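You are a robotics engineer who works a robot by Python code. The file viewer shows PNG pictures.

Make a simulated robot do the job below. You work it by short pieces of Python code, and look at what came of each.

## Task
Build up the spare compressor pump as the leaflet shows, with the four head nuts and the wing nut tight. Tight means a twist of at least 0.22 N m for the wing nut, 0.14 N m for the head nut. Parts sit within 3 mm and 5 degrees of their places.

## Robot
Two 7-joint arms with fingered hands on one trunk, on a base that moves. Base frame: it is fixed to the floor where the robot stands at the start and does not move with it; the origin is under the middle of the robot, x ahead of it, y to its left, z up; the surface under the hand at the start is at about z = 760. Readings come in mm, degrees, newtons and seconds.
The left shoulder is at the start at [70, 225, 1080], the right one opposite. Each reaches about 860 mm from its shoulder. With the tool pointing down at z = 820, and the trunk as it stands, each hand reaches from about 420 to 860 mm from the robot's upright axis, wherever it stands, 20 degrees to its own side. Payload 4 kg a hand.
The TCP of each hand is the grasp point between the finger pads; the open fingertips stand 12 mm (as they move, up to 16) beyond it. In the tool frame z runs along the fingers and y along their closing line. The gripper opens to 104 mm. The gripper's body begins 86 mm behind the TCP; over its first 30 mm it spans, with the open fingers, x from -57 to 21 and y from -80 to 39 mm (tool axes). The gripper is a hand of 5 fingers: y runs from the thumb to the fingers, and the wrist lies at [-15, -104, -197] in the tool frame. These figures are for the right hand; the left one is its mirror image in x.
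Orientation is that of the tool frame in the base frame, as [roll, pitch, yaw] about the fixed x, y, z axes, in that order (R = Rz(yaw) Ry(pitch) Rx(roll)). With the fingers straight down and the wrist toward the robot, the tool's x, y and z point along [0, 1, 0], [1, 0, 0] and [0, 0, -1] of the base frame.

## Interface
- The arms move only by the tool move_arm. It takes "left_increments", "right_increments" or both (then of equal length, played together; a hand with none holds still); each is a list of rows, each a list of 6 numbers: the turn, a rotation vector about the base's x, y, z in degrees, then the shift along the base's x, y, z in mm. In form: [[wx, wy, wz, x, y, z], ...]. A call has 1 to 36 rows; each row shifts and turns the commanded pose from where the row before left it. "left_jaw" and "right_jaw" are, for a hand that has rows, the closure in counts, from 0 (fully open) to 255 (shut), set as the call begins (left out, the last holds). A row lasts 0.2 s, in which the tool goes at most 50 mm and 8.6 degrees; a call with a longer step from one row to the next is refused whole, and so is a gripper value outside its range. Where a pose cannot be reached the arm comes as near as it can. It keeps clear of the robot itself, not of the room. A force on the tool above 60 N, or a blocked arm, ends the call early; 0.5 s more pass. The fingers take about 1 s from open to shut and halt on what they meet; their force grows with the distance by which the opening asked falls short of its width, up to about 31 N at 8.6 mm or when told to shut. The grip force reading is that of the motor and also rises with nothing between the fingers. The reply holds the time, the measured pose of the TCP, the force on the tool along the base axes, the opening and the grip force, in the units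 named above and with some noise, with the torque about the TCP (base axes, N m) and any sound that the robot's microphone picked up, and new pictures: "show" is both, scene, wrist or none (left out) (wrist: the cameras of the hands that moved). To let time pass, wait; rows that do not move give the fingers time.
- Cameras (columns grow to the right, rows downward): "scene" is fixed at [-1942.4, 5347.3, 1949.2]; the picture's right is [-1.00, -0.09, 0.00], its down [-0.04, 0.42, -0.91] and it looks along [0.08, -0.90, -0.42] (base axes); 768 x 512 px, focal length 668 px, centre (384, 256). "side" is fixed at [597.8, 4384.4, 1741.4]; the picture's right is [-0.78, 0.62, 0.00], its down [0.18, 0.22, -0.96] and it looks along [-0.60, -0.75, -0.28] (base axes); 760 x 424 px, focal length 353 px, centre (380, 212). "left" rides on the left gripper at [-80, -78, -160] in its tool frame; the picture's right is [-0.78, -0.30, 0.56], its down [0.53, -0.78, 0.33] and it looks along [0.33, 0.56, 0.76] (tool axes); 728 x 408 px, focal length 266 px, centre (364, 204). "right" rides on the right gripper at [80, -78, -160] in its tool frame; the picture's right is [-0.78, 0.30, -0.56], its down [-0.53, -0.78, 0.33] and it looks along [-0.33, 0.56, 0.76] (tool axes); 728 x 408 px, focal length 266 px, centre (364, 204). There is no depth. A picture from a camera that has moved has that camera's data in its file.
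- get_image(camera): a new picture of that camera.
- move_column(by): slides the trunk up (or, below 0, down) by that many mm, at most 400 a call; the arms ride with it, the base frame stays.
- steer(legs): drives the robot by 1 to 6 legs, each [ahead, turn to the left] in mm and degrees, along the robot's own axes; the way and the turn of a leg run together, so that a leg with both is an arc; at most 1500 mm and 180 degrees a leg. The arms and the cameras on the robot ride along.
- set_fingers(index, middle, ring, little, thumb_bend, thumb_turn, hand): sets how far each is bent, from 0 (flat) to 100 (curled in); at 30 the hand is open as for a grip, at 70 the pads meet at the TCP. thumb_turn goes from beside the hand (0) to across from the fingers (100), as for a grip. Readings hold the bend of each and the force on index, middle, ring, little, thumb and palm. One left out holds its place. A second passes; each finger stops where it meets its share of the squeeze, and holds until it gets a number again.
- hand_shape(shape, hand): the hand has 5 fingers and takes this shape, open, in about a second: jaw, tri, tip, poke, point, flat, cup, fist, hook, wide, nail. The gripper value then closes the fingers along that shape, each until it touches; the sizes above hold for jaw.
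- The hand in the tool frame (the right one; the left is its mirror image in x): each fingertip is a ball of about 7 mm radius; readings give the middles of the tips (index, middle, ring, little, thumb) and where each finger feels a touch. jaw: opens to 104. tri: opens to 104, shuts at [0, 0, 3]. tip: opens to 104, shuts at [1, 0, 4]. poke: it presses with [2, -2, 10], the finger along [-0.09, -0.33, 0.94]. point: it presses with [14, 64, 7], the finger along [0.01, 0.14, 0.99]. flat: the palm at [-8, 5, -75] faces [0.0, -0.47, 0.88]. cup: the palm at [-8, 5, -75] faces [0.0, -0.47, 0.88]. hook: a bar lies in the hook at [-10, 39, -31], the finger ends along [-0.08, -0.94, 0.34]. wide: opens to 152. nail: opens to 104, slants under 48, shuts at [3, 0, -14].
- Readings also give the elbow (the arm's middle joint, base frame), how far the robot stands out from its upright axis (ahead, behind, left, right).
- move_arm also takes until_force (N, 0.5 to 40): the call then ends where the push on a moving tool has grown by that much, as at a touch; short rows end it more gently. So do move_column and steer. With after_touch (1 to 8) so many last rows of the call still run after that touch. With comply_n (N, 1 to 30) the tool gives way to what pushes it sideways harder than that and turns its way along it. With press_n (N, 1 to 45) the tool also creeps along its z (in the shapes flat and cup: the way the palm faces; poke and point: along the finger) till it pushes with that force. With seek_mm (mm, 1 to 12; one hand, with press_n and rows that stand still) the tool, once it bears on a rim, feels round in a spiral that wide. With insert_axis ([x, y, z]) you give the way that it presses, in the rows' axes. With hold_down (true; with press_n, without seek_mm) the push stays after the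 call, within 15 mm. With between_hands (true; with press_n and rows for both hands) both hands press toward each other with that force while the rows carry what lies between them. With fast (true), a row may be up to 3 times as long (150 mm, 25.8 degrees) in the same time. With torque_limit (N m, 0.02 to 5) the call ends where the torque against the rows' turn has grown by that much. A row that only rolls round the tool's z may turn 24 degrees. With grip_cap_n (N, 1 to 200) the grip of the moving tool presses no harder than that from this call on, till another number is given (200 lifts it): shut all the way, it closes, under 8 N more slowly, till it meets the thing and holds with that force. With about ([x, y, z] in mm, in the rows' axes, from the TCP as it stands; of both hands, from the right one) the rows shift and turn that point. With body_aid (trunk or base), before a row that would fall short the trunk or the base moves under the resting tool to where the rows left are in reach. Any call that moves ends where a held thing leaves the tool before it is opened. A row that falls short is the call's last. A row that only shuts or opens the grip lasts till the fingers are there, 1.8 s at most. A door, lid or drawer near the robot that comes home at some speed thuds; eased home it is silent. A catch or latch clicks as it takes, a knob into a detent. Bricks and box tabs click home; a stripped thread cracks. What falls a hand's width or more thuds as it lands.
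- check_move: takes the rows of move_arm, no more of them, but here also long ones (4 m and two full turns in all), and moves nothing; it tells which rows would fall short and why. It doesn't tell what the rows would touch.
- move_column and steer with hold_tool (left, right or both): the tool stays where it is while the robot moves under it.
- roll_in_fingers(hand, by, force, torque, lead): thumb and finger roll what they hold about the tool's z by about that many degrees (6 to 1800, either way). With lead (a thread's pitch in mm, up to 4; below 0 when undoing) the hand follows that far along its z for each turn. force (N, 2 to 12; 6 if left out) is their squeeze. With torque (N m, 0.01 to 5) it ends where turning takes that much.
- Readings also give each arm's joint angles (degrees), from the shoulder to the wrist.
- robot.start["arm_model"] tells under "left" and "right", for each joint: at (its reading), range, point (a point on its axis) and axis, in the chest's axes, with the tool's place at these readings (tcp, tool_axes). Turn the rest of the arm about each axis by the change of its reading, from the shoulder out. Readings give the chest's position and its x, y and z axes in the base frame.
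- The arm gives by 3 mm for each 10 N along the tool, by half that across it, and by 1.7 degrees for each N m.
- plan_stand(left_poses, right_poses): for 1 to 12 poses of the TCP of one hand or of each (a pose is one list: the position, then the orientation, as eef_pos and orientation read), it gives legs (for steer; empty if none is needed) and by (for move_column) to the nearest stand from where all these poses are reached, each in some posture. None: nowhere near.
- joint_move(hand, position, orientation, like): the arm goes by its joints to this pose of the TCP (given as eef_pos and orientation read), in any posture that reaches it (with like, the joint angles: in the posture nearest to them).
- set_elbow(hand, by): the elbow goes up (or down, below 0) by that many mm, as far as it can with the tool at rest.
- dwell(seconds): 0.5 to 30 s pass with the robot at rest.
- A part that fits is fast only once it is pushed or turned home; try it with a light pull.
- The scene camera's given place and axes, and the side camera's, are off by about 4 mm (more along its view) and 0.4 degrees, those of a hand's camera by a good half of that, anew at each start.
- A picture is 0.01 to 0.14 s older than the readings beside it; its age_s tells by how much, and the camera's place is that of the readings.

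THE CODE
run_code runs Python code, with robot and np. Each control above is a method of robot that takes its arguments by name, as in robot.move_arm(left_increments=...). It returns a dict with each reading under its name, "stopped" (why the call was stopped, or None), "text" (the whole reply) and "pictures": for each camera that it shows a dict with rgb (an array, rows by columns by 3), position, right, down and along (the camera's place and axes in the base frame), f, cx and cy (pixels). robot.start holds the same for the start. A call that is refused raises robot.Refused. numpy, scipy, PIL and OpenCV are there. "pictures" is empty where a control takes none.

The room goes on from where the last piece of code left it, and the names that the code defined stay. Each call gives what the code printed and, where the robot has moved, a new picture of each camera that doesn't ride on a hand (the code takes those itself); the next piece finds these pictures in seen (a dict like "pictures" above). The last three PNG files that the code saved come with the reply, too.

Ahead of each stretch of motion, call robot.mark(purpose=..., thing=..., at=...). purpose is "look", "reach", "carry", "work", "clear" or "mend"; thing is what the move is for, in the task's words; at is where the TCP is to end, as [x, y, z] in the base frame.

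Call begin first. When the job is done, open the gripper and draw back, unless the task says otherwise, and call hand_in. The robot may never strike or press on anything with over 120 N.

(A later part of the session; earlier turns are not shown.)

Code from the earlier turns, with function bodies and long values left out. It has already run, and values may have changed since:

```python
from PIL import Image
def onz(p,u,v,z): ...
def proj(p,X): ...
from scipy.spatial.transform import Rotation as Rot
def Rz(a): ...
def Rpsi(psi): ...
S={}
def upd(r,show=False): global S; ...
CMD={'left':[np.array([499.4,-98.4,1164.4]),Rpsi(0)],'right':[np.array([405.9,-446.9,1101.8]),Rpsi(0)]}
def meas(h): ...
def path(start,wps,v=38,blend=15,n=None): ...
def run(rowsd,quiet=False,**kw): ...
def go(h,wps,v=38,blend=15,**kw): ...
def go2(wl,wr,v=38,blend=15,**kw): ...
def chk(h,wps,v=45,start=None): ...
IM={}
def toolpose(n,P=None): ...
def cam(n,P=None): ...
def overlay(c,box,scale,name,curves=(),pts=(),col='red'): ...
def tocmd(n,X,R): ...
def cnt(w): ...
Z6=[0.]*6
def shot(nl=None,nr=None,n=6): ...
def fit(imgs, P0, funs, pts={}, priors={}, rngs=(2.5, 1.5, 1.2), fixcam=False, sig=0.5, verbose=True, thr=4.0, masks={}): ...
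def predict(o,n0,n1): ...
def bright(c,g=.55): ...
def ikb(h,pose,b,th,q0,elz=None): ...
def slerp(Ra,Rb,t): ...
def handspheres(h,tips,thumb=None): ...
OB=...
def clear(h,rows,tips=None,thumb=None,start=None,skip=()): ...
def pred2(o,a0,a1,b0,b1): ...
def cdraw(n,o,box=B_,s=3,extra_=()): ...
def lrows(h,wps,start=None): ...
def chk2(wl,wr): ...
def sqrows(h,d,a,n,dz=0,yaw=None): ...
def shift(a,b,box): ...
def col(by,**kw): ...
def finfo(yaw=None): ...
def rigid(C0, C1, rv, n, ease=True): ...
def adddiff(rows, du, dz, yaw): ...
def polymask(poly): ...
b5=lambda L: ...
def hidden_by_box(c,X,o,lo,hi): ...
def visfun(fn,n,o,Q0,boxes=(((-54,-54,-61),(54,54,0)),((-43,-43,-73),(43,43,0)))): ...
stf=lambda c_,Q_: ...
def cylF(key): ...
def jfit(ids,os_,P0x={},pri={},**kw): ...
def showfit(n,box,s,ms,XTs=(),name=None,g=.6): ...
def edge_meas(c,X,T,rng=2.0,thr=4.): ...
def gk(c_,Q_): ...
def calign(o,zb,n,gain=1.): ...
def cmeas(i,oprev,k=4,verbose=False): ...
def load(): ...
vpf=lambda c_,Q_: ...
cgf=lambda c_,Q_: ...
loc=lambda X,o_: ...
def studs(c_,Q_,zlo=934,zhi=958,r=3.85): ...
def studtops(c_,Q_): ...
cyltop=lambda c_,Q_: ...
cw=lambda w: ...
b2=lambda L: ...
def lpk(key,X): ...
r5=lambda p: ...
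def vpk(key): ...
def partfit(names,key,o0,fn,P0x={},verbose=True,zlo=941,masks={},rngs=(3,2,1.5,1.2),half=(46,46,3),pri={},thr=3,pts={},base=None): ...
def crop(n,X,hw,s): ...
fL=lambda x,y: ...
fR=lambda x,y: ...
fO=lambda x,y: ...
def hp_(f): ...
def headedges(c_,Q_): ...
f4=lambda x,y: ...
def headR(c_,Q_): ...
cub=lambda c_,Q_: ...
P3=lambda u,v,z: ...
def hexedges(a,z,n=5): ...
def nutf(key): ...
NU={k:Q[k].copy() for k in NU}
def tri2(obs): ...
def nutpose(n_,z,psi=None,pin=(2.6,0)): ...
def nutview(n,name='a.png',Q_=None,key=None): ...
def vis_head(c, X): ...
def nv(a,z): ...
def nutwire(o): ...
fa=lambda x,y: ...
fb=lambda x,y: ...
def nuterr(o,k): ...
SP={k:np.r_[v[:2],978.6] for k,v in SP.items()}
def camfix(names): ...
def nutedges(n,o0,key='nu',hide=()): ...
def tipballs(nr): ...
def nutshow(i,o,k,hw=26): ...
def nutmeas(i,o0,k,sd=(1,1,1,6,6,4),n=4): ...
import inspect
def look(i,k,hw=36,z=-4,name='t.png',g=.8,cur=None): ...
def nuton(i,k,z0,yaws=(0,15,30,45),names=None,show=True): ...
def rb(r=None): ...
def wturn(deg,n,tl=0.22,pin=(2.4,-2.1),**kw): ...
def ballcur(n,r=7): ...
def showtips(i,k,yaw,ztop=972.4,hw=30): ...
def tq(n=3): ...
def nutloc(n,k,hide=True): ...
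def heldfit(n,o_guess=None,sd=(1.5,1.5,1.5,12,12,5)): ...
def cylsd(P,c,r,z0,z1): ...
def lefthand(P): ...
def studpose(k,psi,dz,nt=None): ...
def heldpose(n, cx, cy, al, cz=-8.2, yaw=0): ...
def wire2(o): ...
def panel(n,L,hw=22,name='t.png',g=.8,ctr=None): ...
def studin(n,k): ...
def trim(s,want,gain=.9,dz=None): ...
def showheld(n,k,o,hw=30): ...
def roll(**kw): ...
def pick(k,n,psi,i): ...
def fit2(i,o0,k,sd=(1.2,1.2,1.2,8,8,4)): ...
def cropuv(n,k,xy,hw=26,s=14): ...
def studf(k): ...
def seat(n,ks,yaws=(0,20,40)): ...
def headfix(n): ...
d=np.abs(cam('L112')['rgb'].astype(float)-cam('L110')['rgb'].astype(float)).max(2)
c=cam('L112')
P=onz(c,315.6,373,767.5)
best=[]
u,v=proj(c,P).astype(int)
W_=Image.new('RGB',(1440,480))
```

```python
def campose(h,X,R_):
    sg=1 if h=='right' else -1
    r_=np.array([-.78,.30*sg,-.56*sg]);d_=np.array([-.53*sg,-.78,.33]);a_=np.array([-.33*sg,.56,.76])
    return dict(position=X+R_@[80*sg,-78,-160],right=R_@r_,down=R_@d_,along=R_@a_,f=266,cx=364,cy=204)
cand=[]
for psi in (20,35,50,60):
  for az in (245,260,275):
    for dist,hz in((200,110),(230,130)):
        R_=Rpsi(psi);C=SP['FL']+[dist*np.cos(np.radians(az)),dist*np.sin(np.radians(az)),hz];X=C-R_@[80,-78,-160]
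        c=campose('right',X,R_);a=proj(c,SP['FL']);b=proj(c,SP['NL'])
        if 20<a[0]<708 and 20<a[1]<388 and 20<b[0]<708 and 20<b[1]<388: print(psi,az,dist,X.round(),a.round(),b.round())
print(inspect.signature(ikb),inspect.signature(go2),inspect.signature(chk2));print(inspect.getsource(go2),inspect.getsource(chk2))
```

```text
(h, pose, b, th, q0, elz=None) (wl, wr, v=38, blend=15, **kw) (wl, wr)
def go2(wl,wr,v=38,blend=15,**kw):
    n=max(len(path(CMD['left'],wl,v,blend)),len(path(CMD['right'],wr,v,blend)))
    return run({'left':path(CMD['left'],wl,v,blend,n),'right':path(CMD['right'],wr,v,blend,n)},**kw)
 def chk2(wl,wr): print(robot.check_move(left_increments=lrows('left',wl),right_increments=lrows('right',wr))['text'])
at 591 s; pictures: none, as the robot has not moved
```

```python
print(campose('right',*toolpose('R112'))['position'],cam('R112')['position'])
for psi in (10,30,50):
  for pit in (0,20,35):
   for az in (240,265):
    for dist,hz in((190,130),(170,170)):
        R_=Rpsi(psi);R_=Rot.from_rotvec(R_[:,0]*(-pit),degrees=True).as_matrix()@R_
        C=SP['FL']+[dist*np.cos(np.radians(az)),dist*np.sin(np.radians(az)),hz];X=C-R_@[80,-78,-160]
        c=campose('right',X,R_);a=proj(c,SP['FL']);b=proj(c,SP['NL'])
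        if -50<a[0]<708 and -50<a[1]<388: print(psi,pit,az,dist,X.round(),a.round(),b.round(),np.round(R_[:,2],2))
```

```text
[ 558.6 -277.8 1131. ] [ 561.4 -279.8 1126.1]
10 0 240 170 [ 590. -598.  989.] [68. 27.] [-150.   39.] [ 0.  0. -1.]
10 20 240 170 [ 640. -590. 1025.] [-37. 126.] [-427.  150.] [ 0.3  0.1 -0.9]
30 0 240 190 [ 597. -581.  949.] [201. -22.] [ 31. -73.] [ 0.  0. -1.]
30 0 240 170 [ 607. -564.  989.] [194.  54.] [50. 34.] [ 0.  0. -1.]
30 0 265 170 [ 677. -586.  989.] [27. 23.] [-257.  -19.] [ 0.  0. -1.]
30 20 240 190 [ 641. -556.  985.] [138.  80.] [-60.  35.] [ 0.3  0.2 -0.9]
30 20 240 170 [ 651. -539. 1025.] [123. 146.] [-65. 134.] [ 0.3  0.2 -0.9]
30 35 240 190 [ 665. -542. 1022.] [ 75. 151.] [-184.  112.] [ 0.5  0.3 -0.8]
30 35 240 170 [ 675. -525. 1062.] [ 47. 222.] [-229.  226.] [ 0.5  0.3 -0.8]
50 0 240 190 [ 601. -542.  949.] [305.  38.] [199. -15.] [ 0.  0. -1.]
50 0 240 170 [ 611. -525.  989.] [279.  92.] [180.  56.] [ 0.  0. -1.]
50 0 265 190 [ 680. -567.  949.] [167. -38.] [ -23. -133.] [ 0.  0. -1.]
50 0 265 170 [ 681. -547.  989.] [167.  46.] [ 11. -11.] [ 0.  0. -1.]
50 20 240 190 [ 633. -504.  985.] [246. 128.] [135.  86.] [ 0.2  0.3 -0.9]
50 20 240 170 [ 643. -487. 1025.] [219. 177.] [105. 149.] [ 0.2  0.3 -0.9]
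50 20 265 190 [ 712. -529.  985.] [101.  67.] [-115.  -16.] [ 0.2  0.3 -0.9]
50 20 265 170 [ 713. -509. 1025.] [ 91. 140.] [-108.   90.] [ 0.2  0.3 -0.9]
50 35 240 190 [ 651. -483. 1022.] [198. 193.] [ 70. 157.] [ 0.4  0.4 -0.8]
50 35 240 170 [ 661. -465. 1062.] [165. 247.] [ 23. 228.] [ 0.4  0.4 -0.8]
50 35 265 190 [ 730. -507. 1022.] [ 30. 140.] [-249.   59.] [ 0.4  0.4 -0.8]
50 35 265 170 [ 731. -488. 1062.] [  5. 218.] [-282.  176.] [ 0.4  0.4 -0.8]
at 591 s; pictures: none, as the robot has not moved
```

```python
NU['n4']=np.array([575.2,-189.5,5.7])
RO=Rpsi(48);C=SP['FL']+[185*np.cos(np.radians(240)),185*np.sin(np.radians(240)),145];XO=C-RO@[80,-78,-160];print(XO,proj(campose('right',XO,RO),SP['FL']))
p=CMD['right'][0]
wr=[(p+[3,3,68],CMD['right'][1]),(np.array([600,-490,1045.]),Rpsi(15)),(XO,RO)]
XL,RL=nutpose(NU['n4'],776,pin=(-2.2,-1.2))
wl=[(XL+[5,-10,70],RL),(XL,RL)]
n=max(len(path(CMD['left'],wl,36,20)),len(path(CMD['right'],wr,36,20)))
rl,rr=path(CMD['left'],wl,36,20,n),path(CMD['right'],wr,36,20,n)
LT=[[-3,17,-13.5],[9,-4,-47],[25,-6,-55],[36.6,-6.5,-62],[-3,-17.5,-15]]
clear('left',rl,tips=LT,skip=('lefthand',));clear('right',rr)
print(n,robot.check_move(left_increments=rl,right_increments=rr)['text'])
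for psi in(-32,-26):
    X,R_=studpose('FL',psi,-14,nt=np.array([-2,-1.5,-4.7]))
    chk2([(XL+[0,0,50],RL),(X+[0,40,70],R_),(X,R_)],wr)
```

```text
[ 603.9 -541.8  963.6] [287.9  51.9]
left {'studs': (52, 12, [-80, -78, -160]), 'crank': (65, 15, [-80, -78, -160]), 'table': (18, 15, [-3, -18, -15]), 'cyl': (38, 14, [-80, -78, -160]), 'head': (43, 13, [-80, -78, -160]), 'rack': (22, 15, [-3, -18, -15])}
right {'studs': (4, 0, [2, -6, -15]), 'cyl': (51, 0, [2, -6, -15]), 'head': (7, 0, [-36, -8, -62]), 'cstud': (8, 0, [-36, -8, -62]), 'disc': (9, 0, [2, -6, -15]), 'lefthand': (50, 0, [80, -78, -160])}
16 right hand would fall short: row 12, 13, 14, 15, 16 (row 12: joint 4 at its end (1 is at the shoulder); short by 6.0 mm and 2.0 degrees; no clear posture reaches the last pose from here; it does with the base 100.0 mm ahead and 0.0 to the left; it does with the tool turned by [-20.0, -22.0, 0.0] degrees about the base axes; with body_aid the robot looks for a place from which the rows are in reach)
left fingertips at the last pose, as now bent (base frame): [[627.0, -189.0, 772.0], [626.0, -172.0, 773.0], [568.0, -161.0, 831.0], [566.0, -150.0, 838.0], [528.0, -190.0, 773.0]]
right fingertips at the last pose, as now bent (base frame): [[604.0, -535.0, 976.0], [607.0, -550.0, 1011.0], [618.0, -563.0, 1019.0], [625.0, -571.0, 1025.0], [598.0, -545.0, 978.0]]
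right hand would fall short: row 3 (row 3: the arm is stretched; short by 63.0 mm and 21.0 degrees; no clear posture reaches the last pose from here; it does with the base 100.0 mm ahead and 0.0 to the left; it does with the tool turned by [-20.0, -22.0, 0.0] degrees about the base axes; with body_aid the robot looks for a place from which the rows are in reach)
left fingertips at the last pose, as now bent (base frame): [[626.0, -416.0, 956.0], [635.0, -403.0, 957.0], [596.0, -358.0, 1015.0], [601.0, -348.0, 1021.0], [546.0, -357.0, 956.0]]
right fingertips at the last pose, as now bent (base frame): [[604.0, -535.0, 976.0], [607.0, -549.0, 1011.0], [618.0, -563.0, 1019.0], [625.0, -571.0, 1025.0], [598.0, -545.0, 978.0]]
right hand would fall short: row 3 (row 3: the arm is stretched; short by 63.0 mm and 21.0 degrees; no clear posture reaches the last pose from here; it does with the base 100.0 mm ahead and 0.0 to the left; it does with the tool turned by [-20.0, -22.0, 0.0] degrees about the base axes; with body_aid the robot looks for a place from which the rows are in reach)
left fingertips at the last pose, as now bent (base frame): [[629.0, -412.0, 956.0], [637.0, -398.0, 957.0], [593.0, -357.0, 1015.0], [597.0, -347.0, 1021.0], [543.0, -361.0, 956.0]]
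right fingertips at the last pose, as now bent (base frame): [[604.0, -535.0, 976.0], [607.0, -549.0, 1011.0], [618.0, -563.0, 1019.0], [625.0, -571.0, 1025.0], [598.0, -545.0, 978.0]]
at 591 s; pictures: scene, side
```

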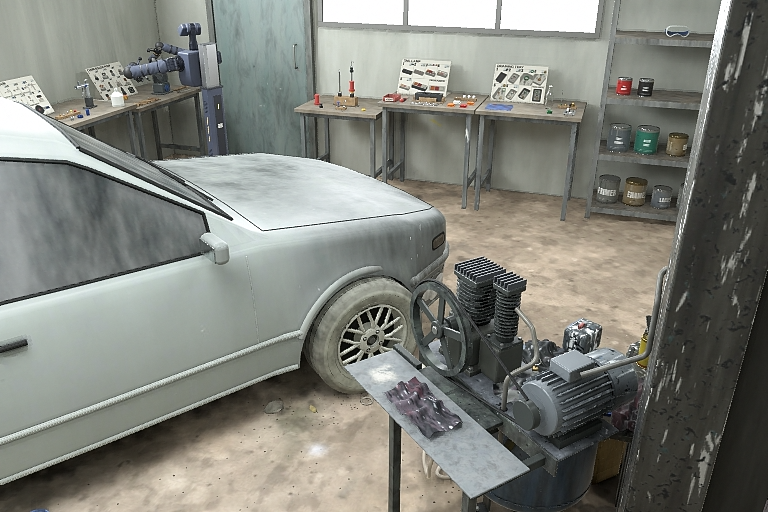

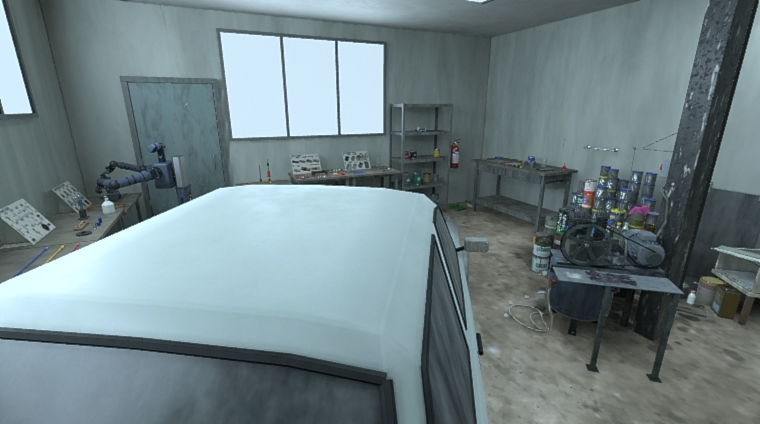

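```python
SHR=np.array(S['chest position'])+Rz(-30)@[70,-225,0]*1.0;SHR[2]=1095;print(SHR)
XF,RF=studpose('FL',-30,-14,nt=np.array([-2,-1.5,-4.7]));Sx=handspheres('left',LT);WL=Sx[:,:3]@RF.T+XF
Sr=handspheres('right',S['right_fingertips'])
rng=np.random.default_rng(0);cand=[]
for it in range(30000):
    az=rng.uniform(228,262);dist=rng.uniform(170,240);hz=rng.uniform(85,150)
    C=SP['FL']+[dist*np.cos(np.radians(az)),dist*np.sin(np.radians(az)),hz]
    psi=rng.uniform(-20,45);R_=Rot.from_rotvec(np.r_[rng.uniform(-45,45,2),0],degrees=True).as_matrix()@Rpsi(psi)
    X=C-R_@[80,-78,-160];c=campose('right',X,R_)
    if (SP['FL']-C)@c['along']<80: continue
    a=proj(c,SP['FL'])
    if not(90<a[0]<330 and 50<a[1]<330): continue
    W=X+R_@[-15,-104,-197];dw=np.linalg.norm(W-SHR)
    if dw>625: continue
    P=Sr[:,:3]@R_.T+X
    dl=(np.linalg.norm(P[:,None]-WL[None],axis=2)-Sr[:,3][:,None]-Sx[:,3][None]).min()
    do=min((OB[k](P)-Sr[:,3]).min() for k in('crank','table','cyl','head','cstud'))
    if dl<35 or do<30: continue
    tilt=np.degrees(np.arccos(-R_[2,2]));cand.append((tilt*.6+abs(az-245)+(dist-170)*.3,az,dist,hz,psi,tilt,dw,dl,do,X,R_,a))
cand.sort(key=lambda x:x[0]);print(len(cand))
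for q in cand[:5]:
    print(np.round(q[:9]),q[9].round(),q[11].round());print(robot.check_move(right_increments=lrows('right',[(p+[3,3,68],CMD['right'][1]),(q[9],q[10])]))['text'].split('\n')[0][:150])
```

```text
[ -23.1 -238.1 1095. ]
415
[ 25. 236. 170. 125.   2.  26. 623.  43.  68.] [ 607. -541.  949.] [109. 158.]
every row is in reach
[ 27. 237. 171. 128.  -4.  30. 618.  45.  49.] [ 572. -525.  929.] [153. 147.]
every row is in reach
[ 27. 233. 179. 134.   2.  20. 615.  43.  79.] [ 578. -553.  948.] [126. 113.]
every row is in reach
[ 27. 237. 173. 137. -10.  30. 614.  46.  64.] [ 529. -532.  924.] [151.  96.]
every row is in reach
[ 27. 238. 176. 114. -12.  31. 611.  53.  62.] [ 551. -535.  907.] [104. 115.]
every row is in reach
at 591 s; pictures: scene, side
```

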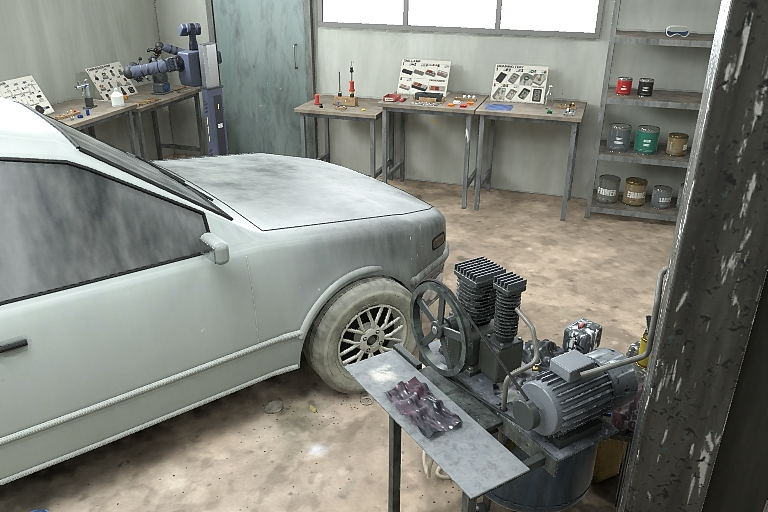

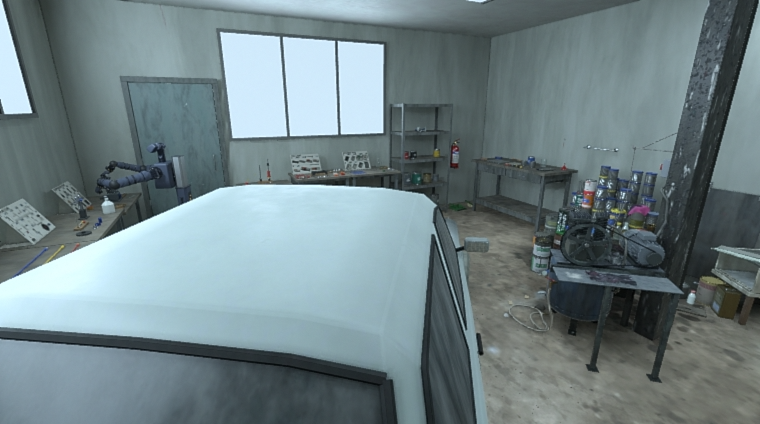

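```python
XO,RO=cand[1][9],cand[1][10];OBR=(XO,RO)
wr=[(p+[3,3,68],CMD['right'][1]),(np.array([590,-505,1040.]),slerp(CMD['right'][1],RO,.6)),(XO,RO)]
n=max(len(path(CMD['left'],wl,36,20)),len(path(CMD['right'],wr,36,20)))
rl,rr=path(CMD['left'],wl,36,20,n),path(CMD['right'],wr,36,20,n)
clear('right',rr);ck=robot.check_move(left_increments=rl,right_increments=rr)['text'];print(n,ck.split('\n')[0]);assert ck.startswith('every')
robot.mark(purpose='mend',thing='head nut 4',at=[float(XL[0]),float(XL[1]),754])
upd(robot.hand_shape(shape='nail',hand='left'))
run({'left':rl,'right':rr},left_jaw=cnt(20),right_jaw=cnt(30))
shot('L113','R113',8)
print(S['left_fingertips'])
c=cam('L113');o0=np.r_[NU['n4'][:2],767.5,0,0,5.7];u,v=proj(c,o0[:3]).astype(int);overlay(bright(c,.8),(u-50,v-40,u+50,v+40),10,'t.png',nutwire(o0))
Image.fromarray(cam('R113')['rgb']).resize((1456,816),Image.BICUBIC).save('a.png')
```

```text
right {'studs': (3, 0, [2, -6, -15]), 'cyl': (49, 12, [4, 4, -14]), 'head': (6, 0, [-36, -8, -62]), 'cstud': (7, 0, [-36, -8, -62]), 'disc': (9, 0, [2, -6, -15]), 'lefthand': (49, 0, [80, -78, -160])}
13 every row is in reach
left t 594.9 pos [577.3, -187.3, 774.3] cmd [ 576.2 -187.2  776. ] rpy [179.9, 0.2, 95.8] F [-0.6, 0.1, 0.0] T [0.02, 0.02, -0.03] 
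  w 20.0 gf 0.1 [0.0, 0.1, 0.0, 0.0, 0.0, 0.0] q [81.8, 26.5, -101.9, 98.8, -134.5, 90.3, -65.5] el [526.4, 115.9, 1052.5] chest z 1098.9
right t 594.9 pos [573.7, -523.8, 928.9] cmd [ 572.2 -524.7  929.2] rpy [179.2, -30.0, 85.9] F [-0.3, -0.5, -0.3] T [-0.03, 0.02, -0.01] 
  w 29.9 gf 0.0 [0.0, 0.0, 0.1, 0.0, 0.1, 0.0] q [75.6, 21.2, -40.8, 37.1, 83.7, -74.6, -11.6] el [192.6, -483.4, 1037.3] chest z 1098.9
  >> left joints allow a turn about the tool's z of: [80.0, -270.0] | right joints allow a turn about the tool's z of: [80.0, -10.0]
[[-3.1, 17.6, -14.3], [8.6, -4.4, -47.2], [24.6, -7.1, -56.1], [35.7, -8.3, -61.6], [-2.0, -18.4, -14.9]]
at 595 s; pictures: scene, side, t.png, a.png
```

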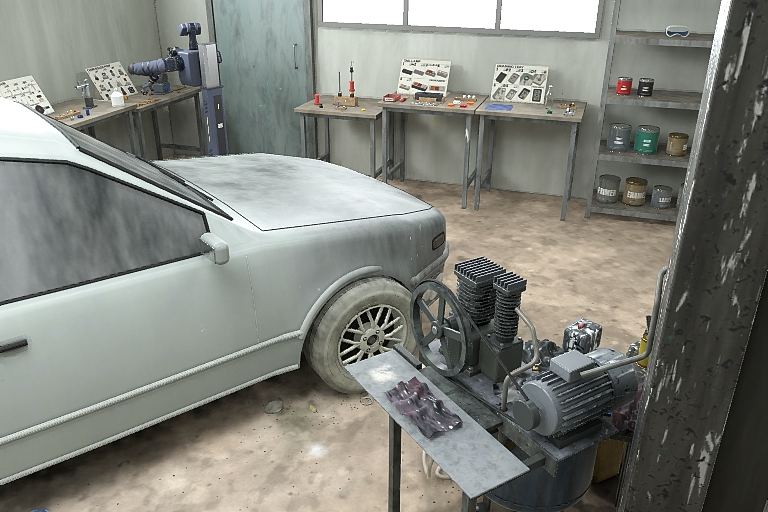

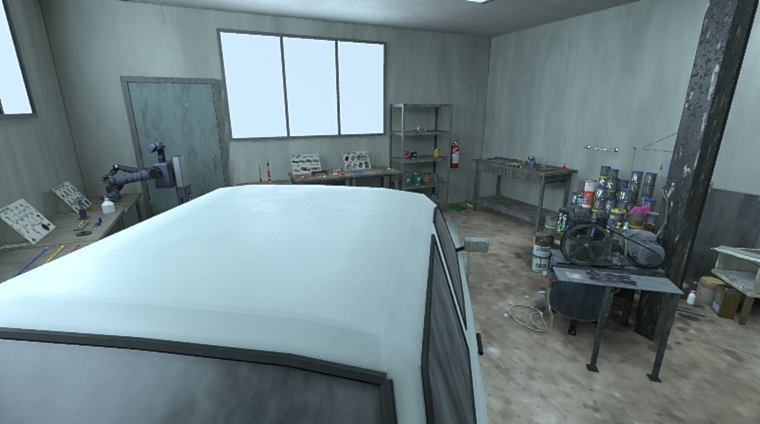

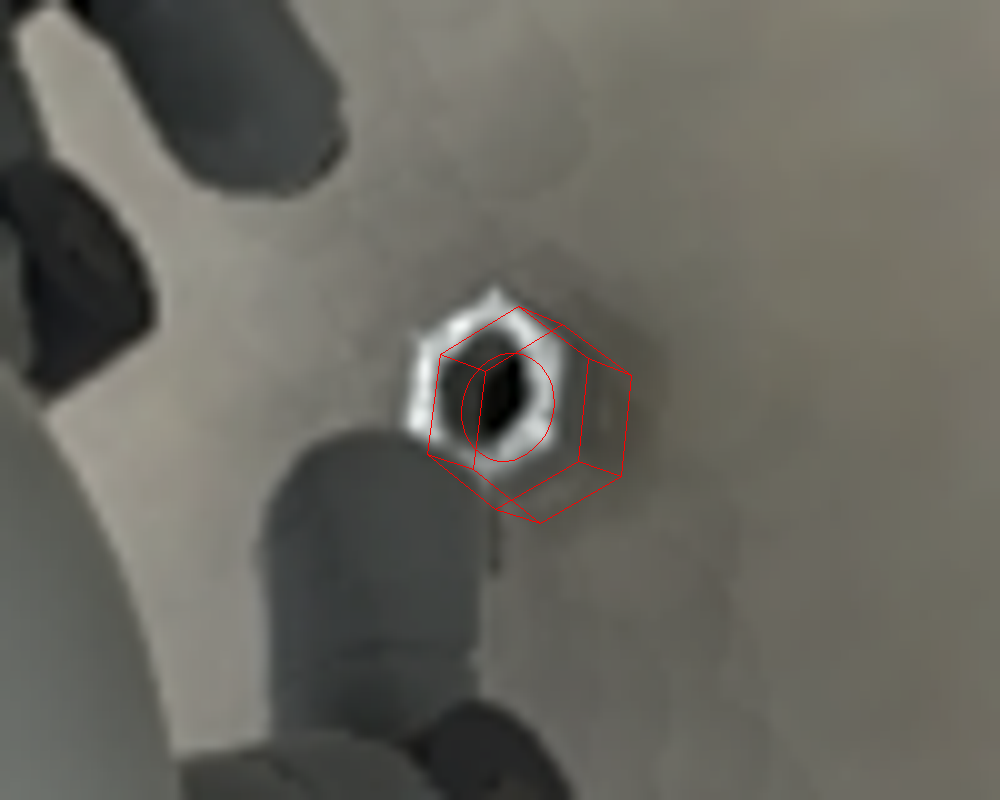

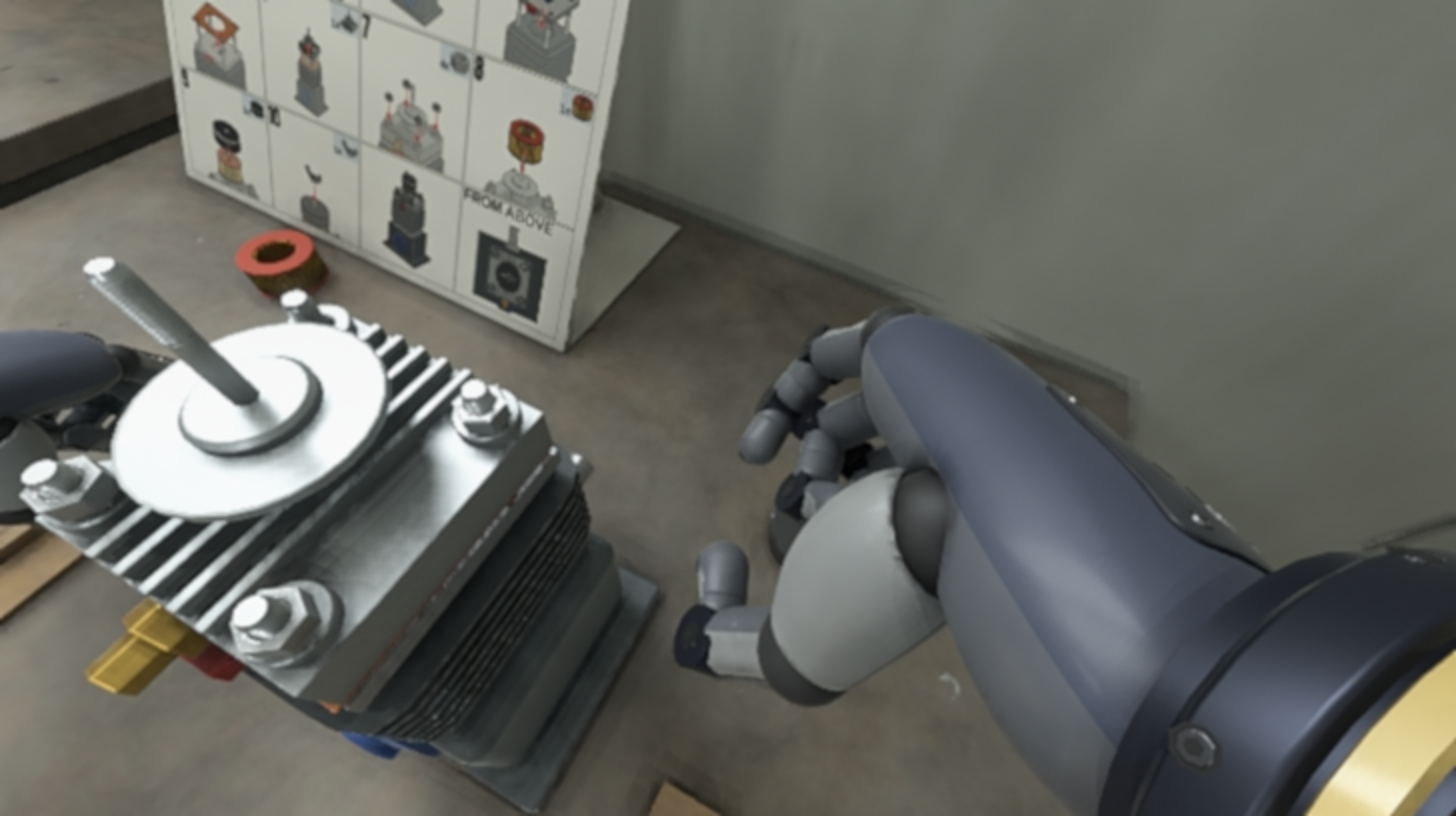

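```python
def tipballs(n):
    h=IM[n]['h'];sg=1 if h=='right' else -1;p_,R_=toolpose(n);T_=np.array(S[h+'_fingertips'])
    return [(p_+R_@(T_[0]+[-.7*sg,0,0]+k*np.array([0,.8,-.6])),7) for k in(0,6,12)]+[(p_+R_@(T_[4]+[-.7*sg,0,0]+k*np.array([0,-.9,-.4])),8) for k in(0,6,12)]
def lb(r=None):
    r=r or S
    print('t',r['time'],'pos',r['left_eef_pos'],'yaw',r['left_orientation'],'F',r['left_contact_force'],'T',r['left_torque'],'w',r['left_grip_width'],'gf',r['left_grip_force'],r['left_finger forces'],'\n   tips',r['left_fingertips'][0],r['left_fingertips'][4],'touch',r.get('left_touch'))
def nutloc2(n,P,yaw,z=767.5):
    o0=np.r_[P[:2],z,0,0,yaw]
    Q,ms=fit([n],{'nu':o0},{n:[nutedges(n,o0,hide=tipballs(n))]},rngs=(2,1.5,1.2),thr=2.5,fixcam=True,priors={'nu':(o0,np.array([3,3,.1,.3,.3,8]))},verbose=False)
    o=Q['nu'];p,Rt=toolpose(n);print(np.round(o,1),'in tool',np.round((o[:3]-p)@Rt,1));return o
o=nutloc2('L113',onz(c,u-50+48.7,v-40+38.5,767.5),5.7)
X,R_=nutpose(np.r_[o[:2],5.7],759,pin=(-2.2,-0.8));go('left',[tocmd('L113',X,R_)],quiet=True);lb()
shot('L114',None,4);o=nutloc2('L114',o,o[5])
c=cam('L114');u,v=proj(c,o[:3]).astype(int);overlay(bright(c,.8),(u-40,v-35,u+40,v+35),10,'t.png',nutwire(o))
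```

```text
[ 577.2 -187.8  767.5    0.     0.1    8.6] in tool [-1.1 -1.   8.1]
  >> left joints allow a turn about the tool's z of: [80.0, -270.0]
t 595.6 pos [577.7, -183.9, 757.4] yaw [-180.0, 0.3, 95.8] F [-0.2, 0.0, 0.1] T [-0.01, 0.0, -0.01] w 20.0 gf 0.0 [0.1, 0.0, 0.1, 0.0, 0.0, 0.1] 
   tips [-3.1, 17.6, -14.3] [-2.0, -18.4, -14.9] touch None
[ 576.6 -187.9  767.5   -0.1    0.1    4.9] in tool [-2.8 -1.8 -9.3]
at 596 s; pictures: scene, side, t.png
```

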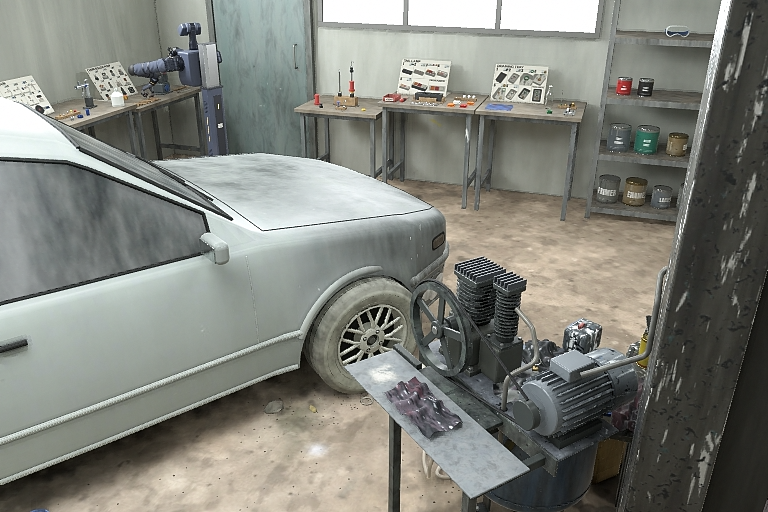

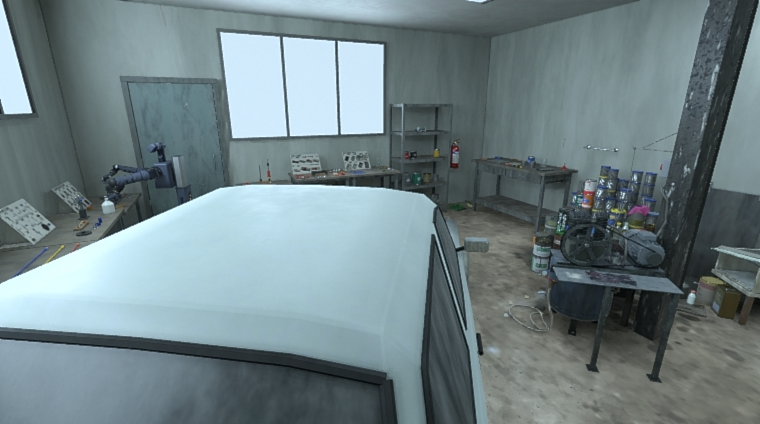

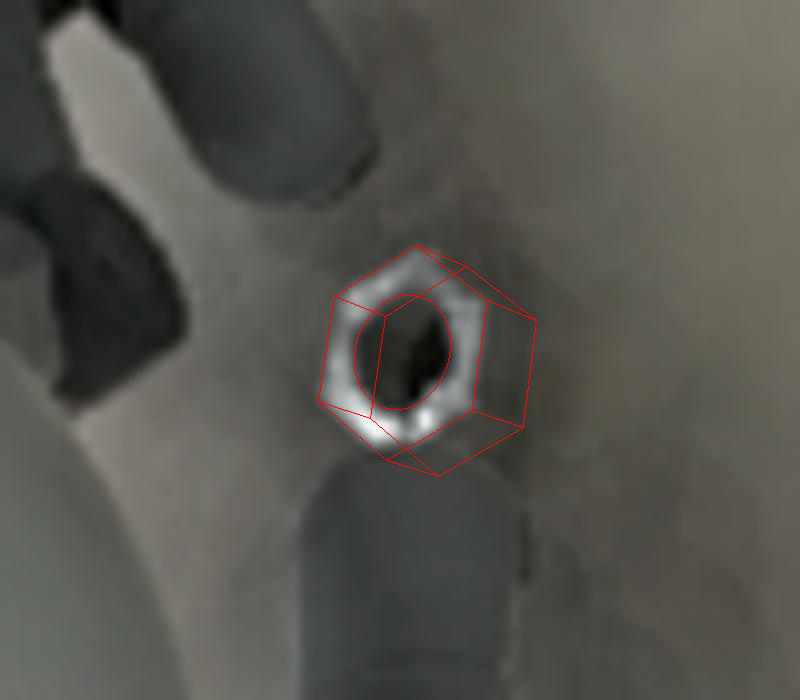

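```python
run({'left':[Z6]*6},press_n=3,quiet=True);lb()
run({'left':[Z6]*3},left_jaw=255,grip_cap_n=5,press_n=3,quiet=True);lb()
if 6.5<S['left_grip_width']<12.5:
    robot.mark(purpose='carry',thing='head nut 4',at=[586,-385,977])
    run({'left':[[0,0,0,0,0,6],[0,0,0,0,0,8],[0,0,0,0,0,8]]},quiet=True);lb();CMD['left']=meas('left')
shot('L115',None,6)
def panel(n,L,hw=22,name='t.png',g=.8,ctr=None):
    s=500//(2*hw);W_=Image.new('RGB',(1500,500*((len(L)+2)//3)))
    c=cam(n);p,Rt=toolpose(n);u,v=proj(c,p+Rt@[1.5 if IM[n]['h']=='right' else -2,-2,-8] if ctr is None else ctr).astype(int)
    for j,cur in enumerate(L):
        overlay(bright(c,g),(u-hw,v-hw,u+hw,v+hw),s,name,cur);W_.paste(Image.open(name),(500*(j%3),500*(j//3)))
    W_.save(name)
panel('L115',[[]]+[wire2(heldpose('L115',-2.5,-1.2,al,cz=cz)) for al,cz in((0,-11.3),(-18,-8))])
```

```text
>> left_mean force: [0.0, 0.24, 0.72] | left_touch: [[-6.4, 15.1, -6.6], -, -, -, [-2.1, -17.8, -7.2]] | right_mean force: [-0.21, 0.04, -0.31] | left joints allow a turn about the tool's z of: [80.0, -270.0]
t 597.3 pos [577.1, -185.8, 753.0] yaw [179.8, 0.2, 95.9] F [0.0, 1.6, 4.1] T [0.01, -0.06, 0.03] w 20.2 gf 0.0 [3.5, 0.1, 0.0, 0.0, 0.6, 0.0] 
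   tips [-3.1, 17.6, -14.3] [-2.0, -18.4, -14.9] touch [[-6.4, 15.1, -6.6], None, None, None, [-2.1, -17.8, -7.2]]
  >> left_mean force: [0.83, 0.47, 3.24] | left_touch: [[-3.8, 10.0, -10.2], -, -, -, [-3.3, -7.3, -13.2]] | right_mean force: [-0.19, 0.11, 0.13] | left joints allow a turn about the tool's z of: [80.0, -270.0]
t 598.4 pos [577.1, -186.0, 753.1] yaw [179.8, 0.2, 95.9] F [0.6, 0.8, 3.4] T [-0.02, -0.04, 0.0] w 10.6 gf 5.3 [5.3, 0.0, 0.1, 0.1, 2.5, 0.0] 
   tips [-2.5, 10.4, -13.9] [-2.7, -13.1, -16.0] touch [[-3.8, 10.0, -10.2], None, None, None, [-3.3, -7.3, -13.2]]
  >> left_touch: [[-2.5, 4.7, -10.7], -, -, -, [-4.0, -8.3, -12.1]] | left joints allow a turn about the tool's z of: [80.0, -270.0]
t 600.0 pos [577.0, -184.9, 772.5] yaw [179.9, 0.1, 95.9] F [-0.3, -0.3, 0.1] T [-0.01, -0.01, -0.02] w 8.5 gf 4.8 [3.7, 0.1, 0.1, 0.0, 3.6, 0.0] 
   tips [-3.3, 11.2, -13.0] [-3.4, -13.0, -15.1] touch [[-2.5, 4.7, -10.7], None, None, None, [-4.0, -8.3, -12.1]]
at 600 s; pictures: scene, side, t.png
```

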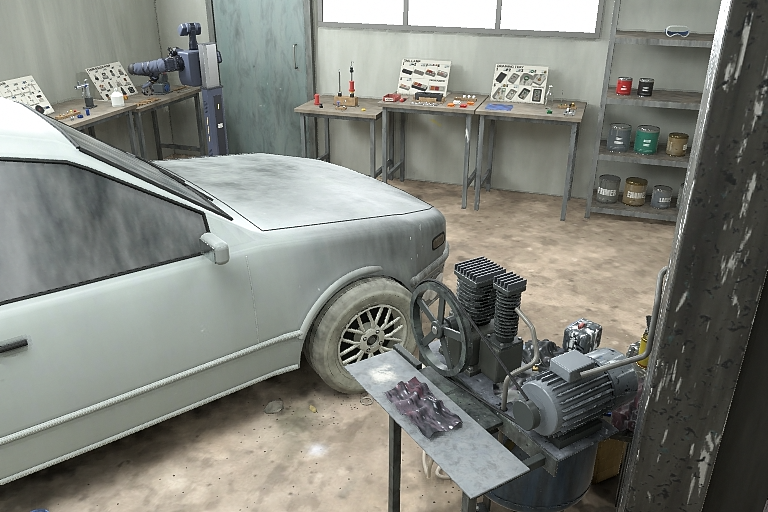

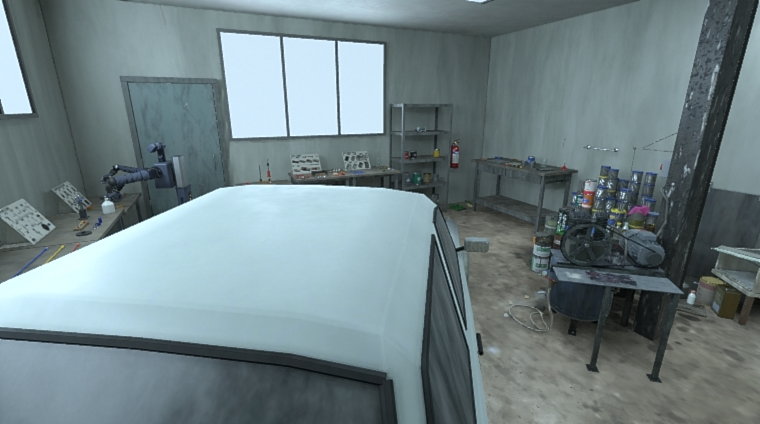

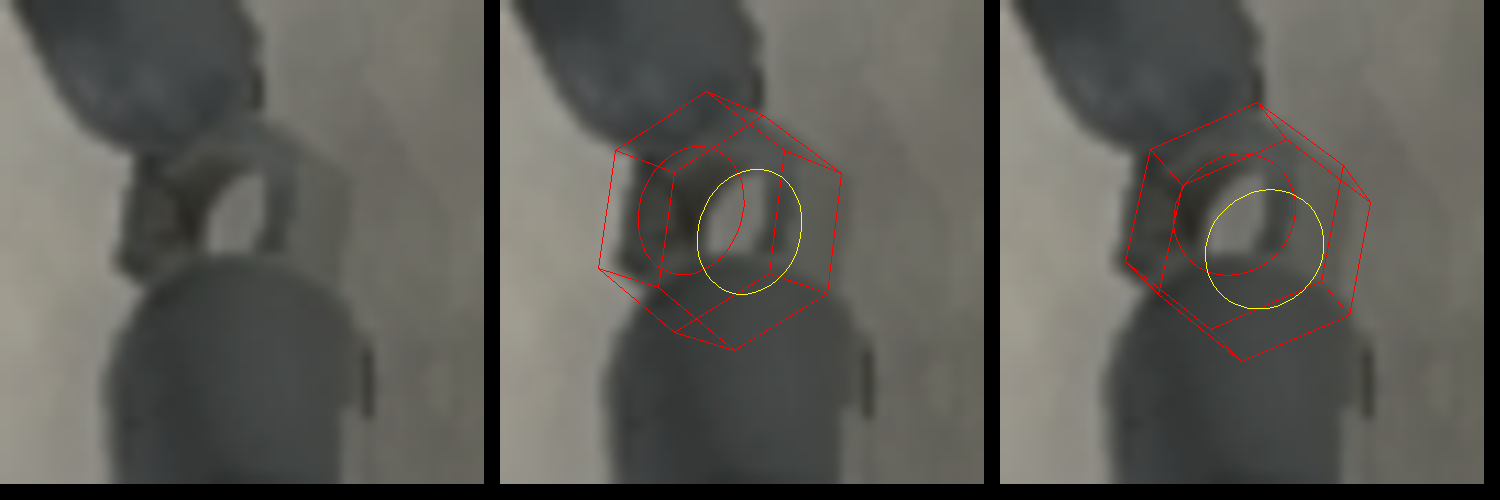

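```python
X,R_=studpose('FL',-30,5.5,nt=np.array([-2.7,-1.4,-6.5]));X=X+[.4,1.3,0]
p=CMD['left'][0]
wps=[(p+[5,0,90],slerp(CMD['left'][1],R_,.2)),(np.array([600,-270,1000.]),R_),(X+[8,35,25],R_),(X+[0,2,18],R_),(X,R_)]
rows=path(CMD['left'],wps,36,18);clear('left',rows,skip=('lefthand',));ck=robot.check_move(left_increments=rows)['text'];print(len(rows),ck.split('\n')[0])
assert ck.startswith('every')
run({'left':rows},quiet=True);lb()
shot('L116','R116',8);camfix(['L116','R116']);s=studin('L116','FL');print(IM['R116']['d'])
def fit3(i,o0,k,h='L',sd=(.8,.8,.8,6,6,3)):
    names=['L%d'%i,'R%d'%i];hb=tipballs(h+str(i))
    Q,ms=fit(names,{'nu':o0},{n:[nutedges(n,o0,hide=hb)] for n in names},rngs=(2,1.5,1.2),thr=2.5,fixcam=True,priors={'nu':(o0,np.array(sd,float))},verbose=False)
    print('pred',end=' ');nuterr(o0,k);nuterr(Q['nu'],k);nutshow(i,Q['nu'],k);return Q['nu'].copy()
NO=fit3(116,heldpose('L116',-2.7,-1.4,0,cz=-9.5),'FL')
```

```text
left {'studs': (6, 12, [-3, -13, -15]), 'crank': (69, 0, [-80, -78, -160]), 'table': (21, 0, [-3, -13, -15]), 'cyl': (41, 0, [-80, -78, -160]), 'head': (5, 12, [-3, -13, -15]), 'rack': (26, 0, [-3, -13, -15]), 'cstud': (21, 12, [-4, -19, -50]), 'disc': (7, 12, [-3, -13, -15])}
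13 every row is in reach
  >> left_touch: [[-1.0, 4.7, -10.2], -, -, -, [-2.7, -7.8, -12.2]] | left joints allow a turn about the tool's z of: [40.0, -50.0]
t 603.1 pos [587.6, -382.3, 978.7] yaw [-179.7, -0.4, 59.8] F [0.5, -0.4, -0.8] T [0.03, -0.03, -0.01] w 9.1 gf 5.6 [4.4, 0.1, 0.1, 0.1, 4.5, 0.0] 
   tips [-2.3, 10.5, -14.1] [-3.4, -13.0, -15.1] touch [[-1.0, 4.7, -10.2], None, None, None, [-2.7, -7.8, -12.2]]
L116 stud top in tool [-3.1 -1.6 -1.3] cam corr [-0.3 -1.2 -1.6 -0.  -0.5 -0. ]
[ 0.3  0.1 -0.6 -0.  -0.   0.1]
pred nut bottom vs stud top (x,y,z) [0.37, 0.16, 4.93] tilt [0.4, -0.4] yaw -30.2
nut bottom vs stud top (x,y,z) [0.26, 0.2, 5.87] tilt [0.2, -2.2] yaw -29.9
at 603 s; pictures: scene, side, t.png
```

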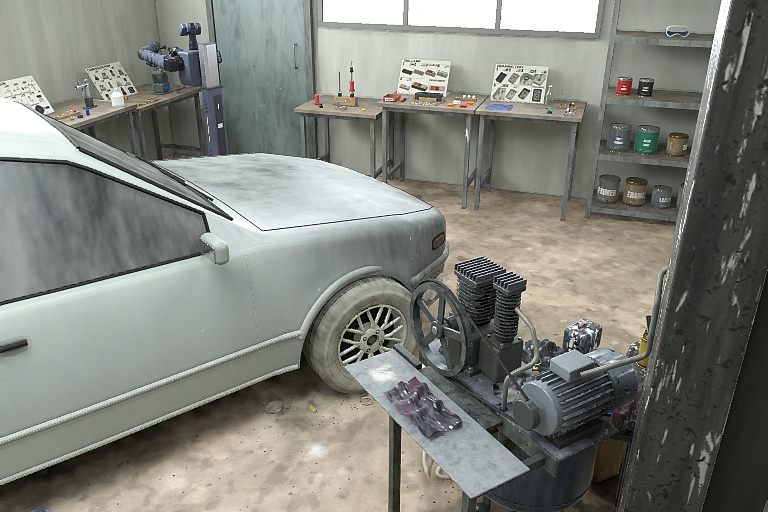

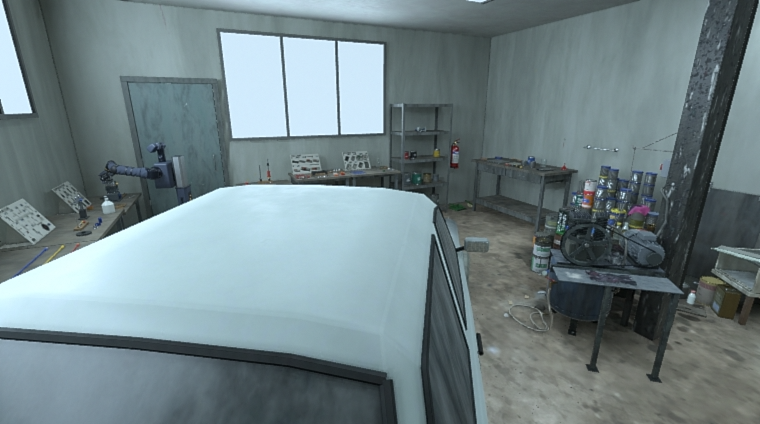

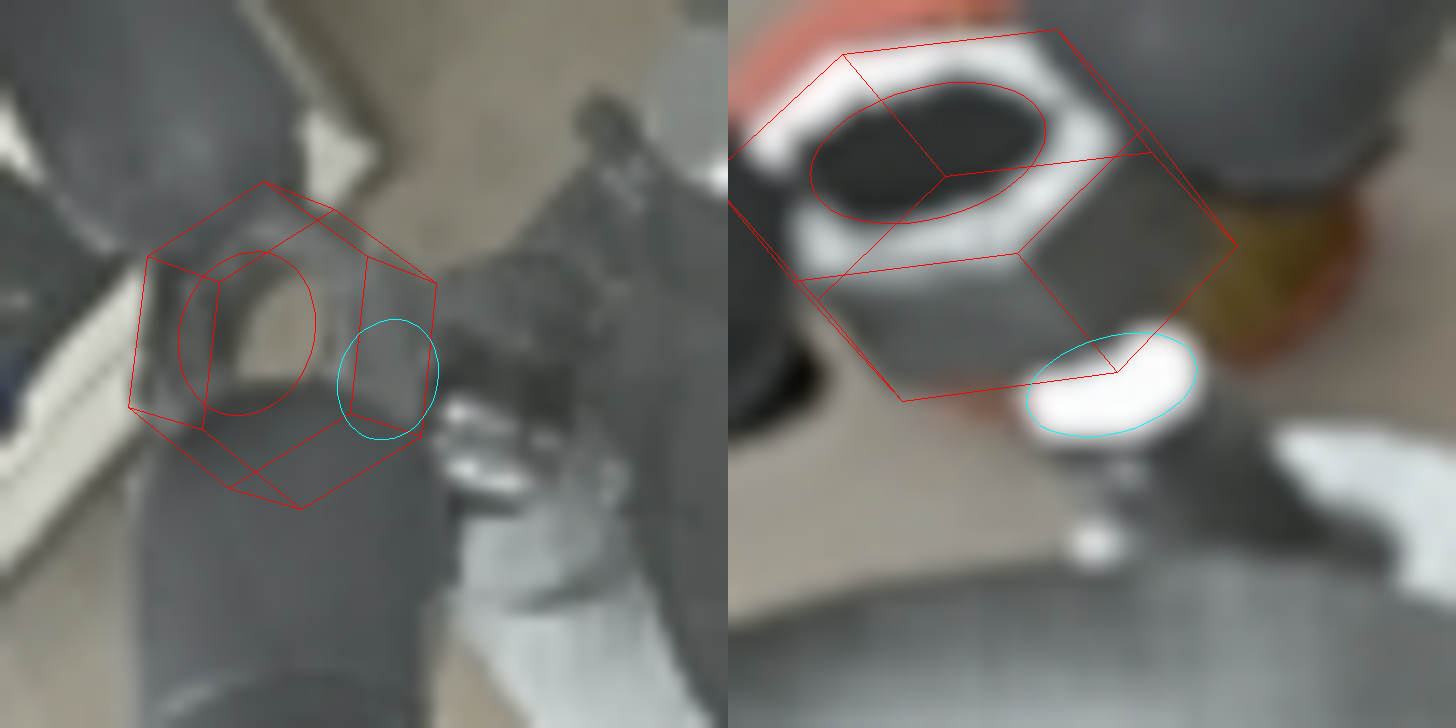

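```python
run({'left':[[0,0,0,-0.1,-0.1,-4.5]]},quiet=True);lb()
def remeas(i,o,k,sd=(.8,.8,.8,5,5,3)):
    shot('L%d'%i,'R%d'%i,8);IM['R%d'%i]['d']=IM['R%d'%(i-1)]['d'].copy();camfix(['L%d'%i,'R%d'%i]);studin('L%d'%i,k)
    return fit3(i,predict(o,'L%d'%(i-1),'L%d'%i),k,sd=sd)
NO=remeas(117,NO,'FL')
```

```text
>> left_touch: [[-0.8, 5.5, -10.3], -, -, -, [-2.0, -7.8, -12.0]] | left joints allow a turn about the tool's z of: [40.0, -50.0]
t 603.5 pos [585.6, -382.9, 972.7] yaw [-179.7, -0.3, 59.7] F [-0.8, 0.4, -0.4] T [0.03, 0.02, 0.0] w 9.1 gf 5.6 [4.4, 0.1, 0.0, 0.0, 4.3, 0.1] 
   tips [-2.3, 10.5, -14.1] [-3.4, -13.0, -15.1] touch [[-0.8, 5.5, -10.3], None, None, None, [-2.0, -7.8, -12.0]]
L117 stud top in tool [-1.4 -1.2 -6.3] cam corr [ 0.2 -1.8 -0.7 -0.   0.  -0.5]
pred nut bottom vs stud top (x,y,z) [-0.93, -0.94, 0.84] tilt [0.1, -1.6] yaw -30.5
nut bottom vs stud top (x,y,z) [-1.48, -1.33, 1.15] tilt [-5.9, 3.3] yaw -29.3
at 604 s; pictures: scene, side, t.png
```

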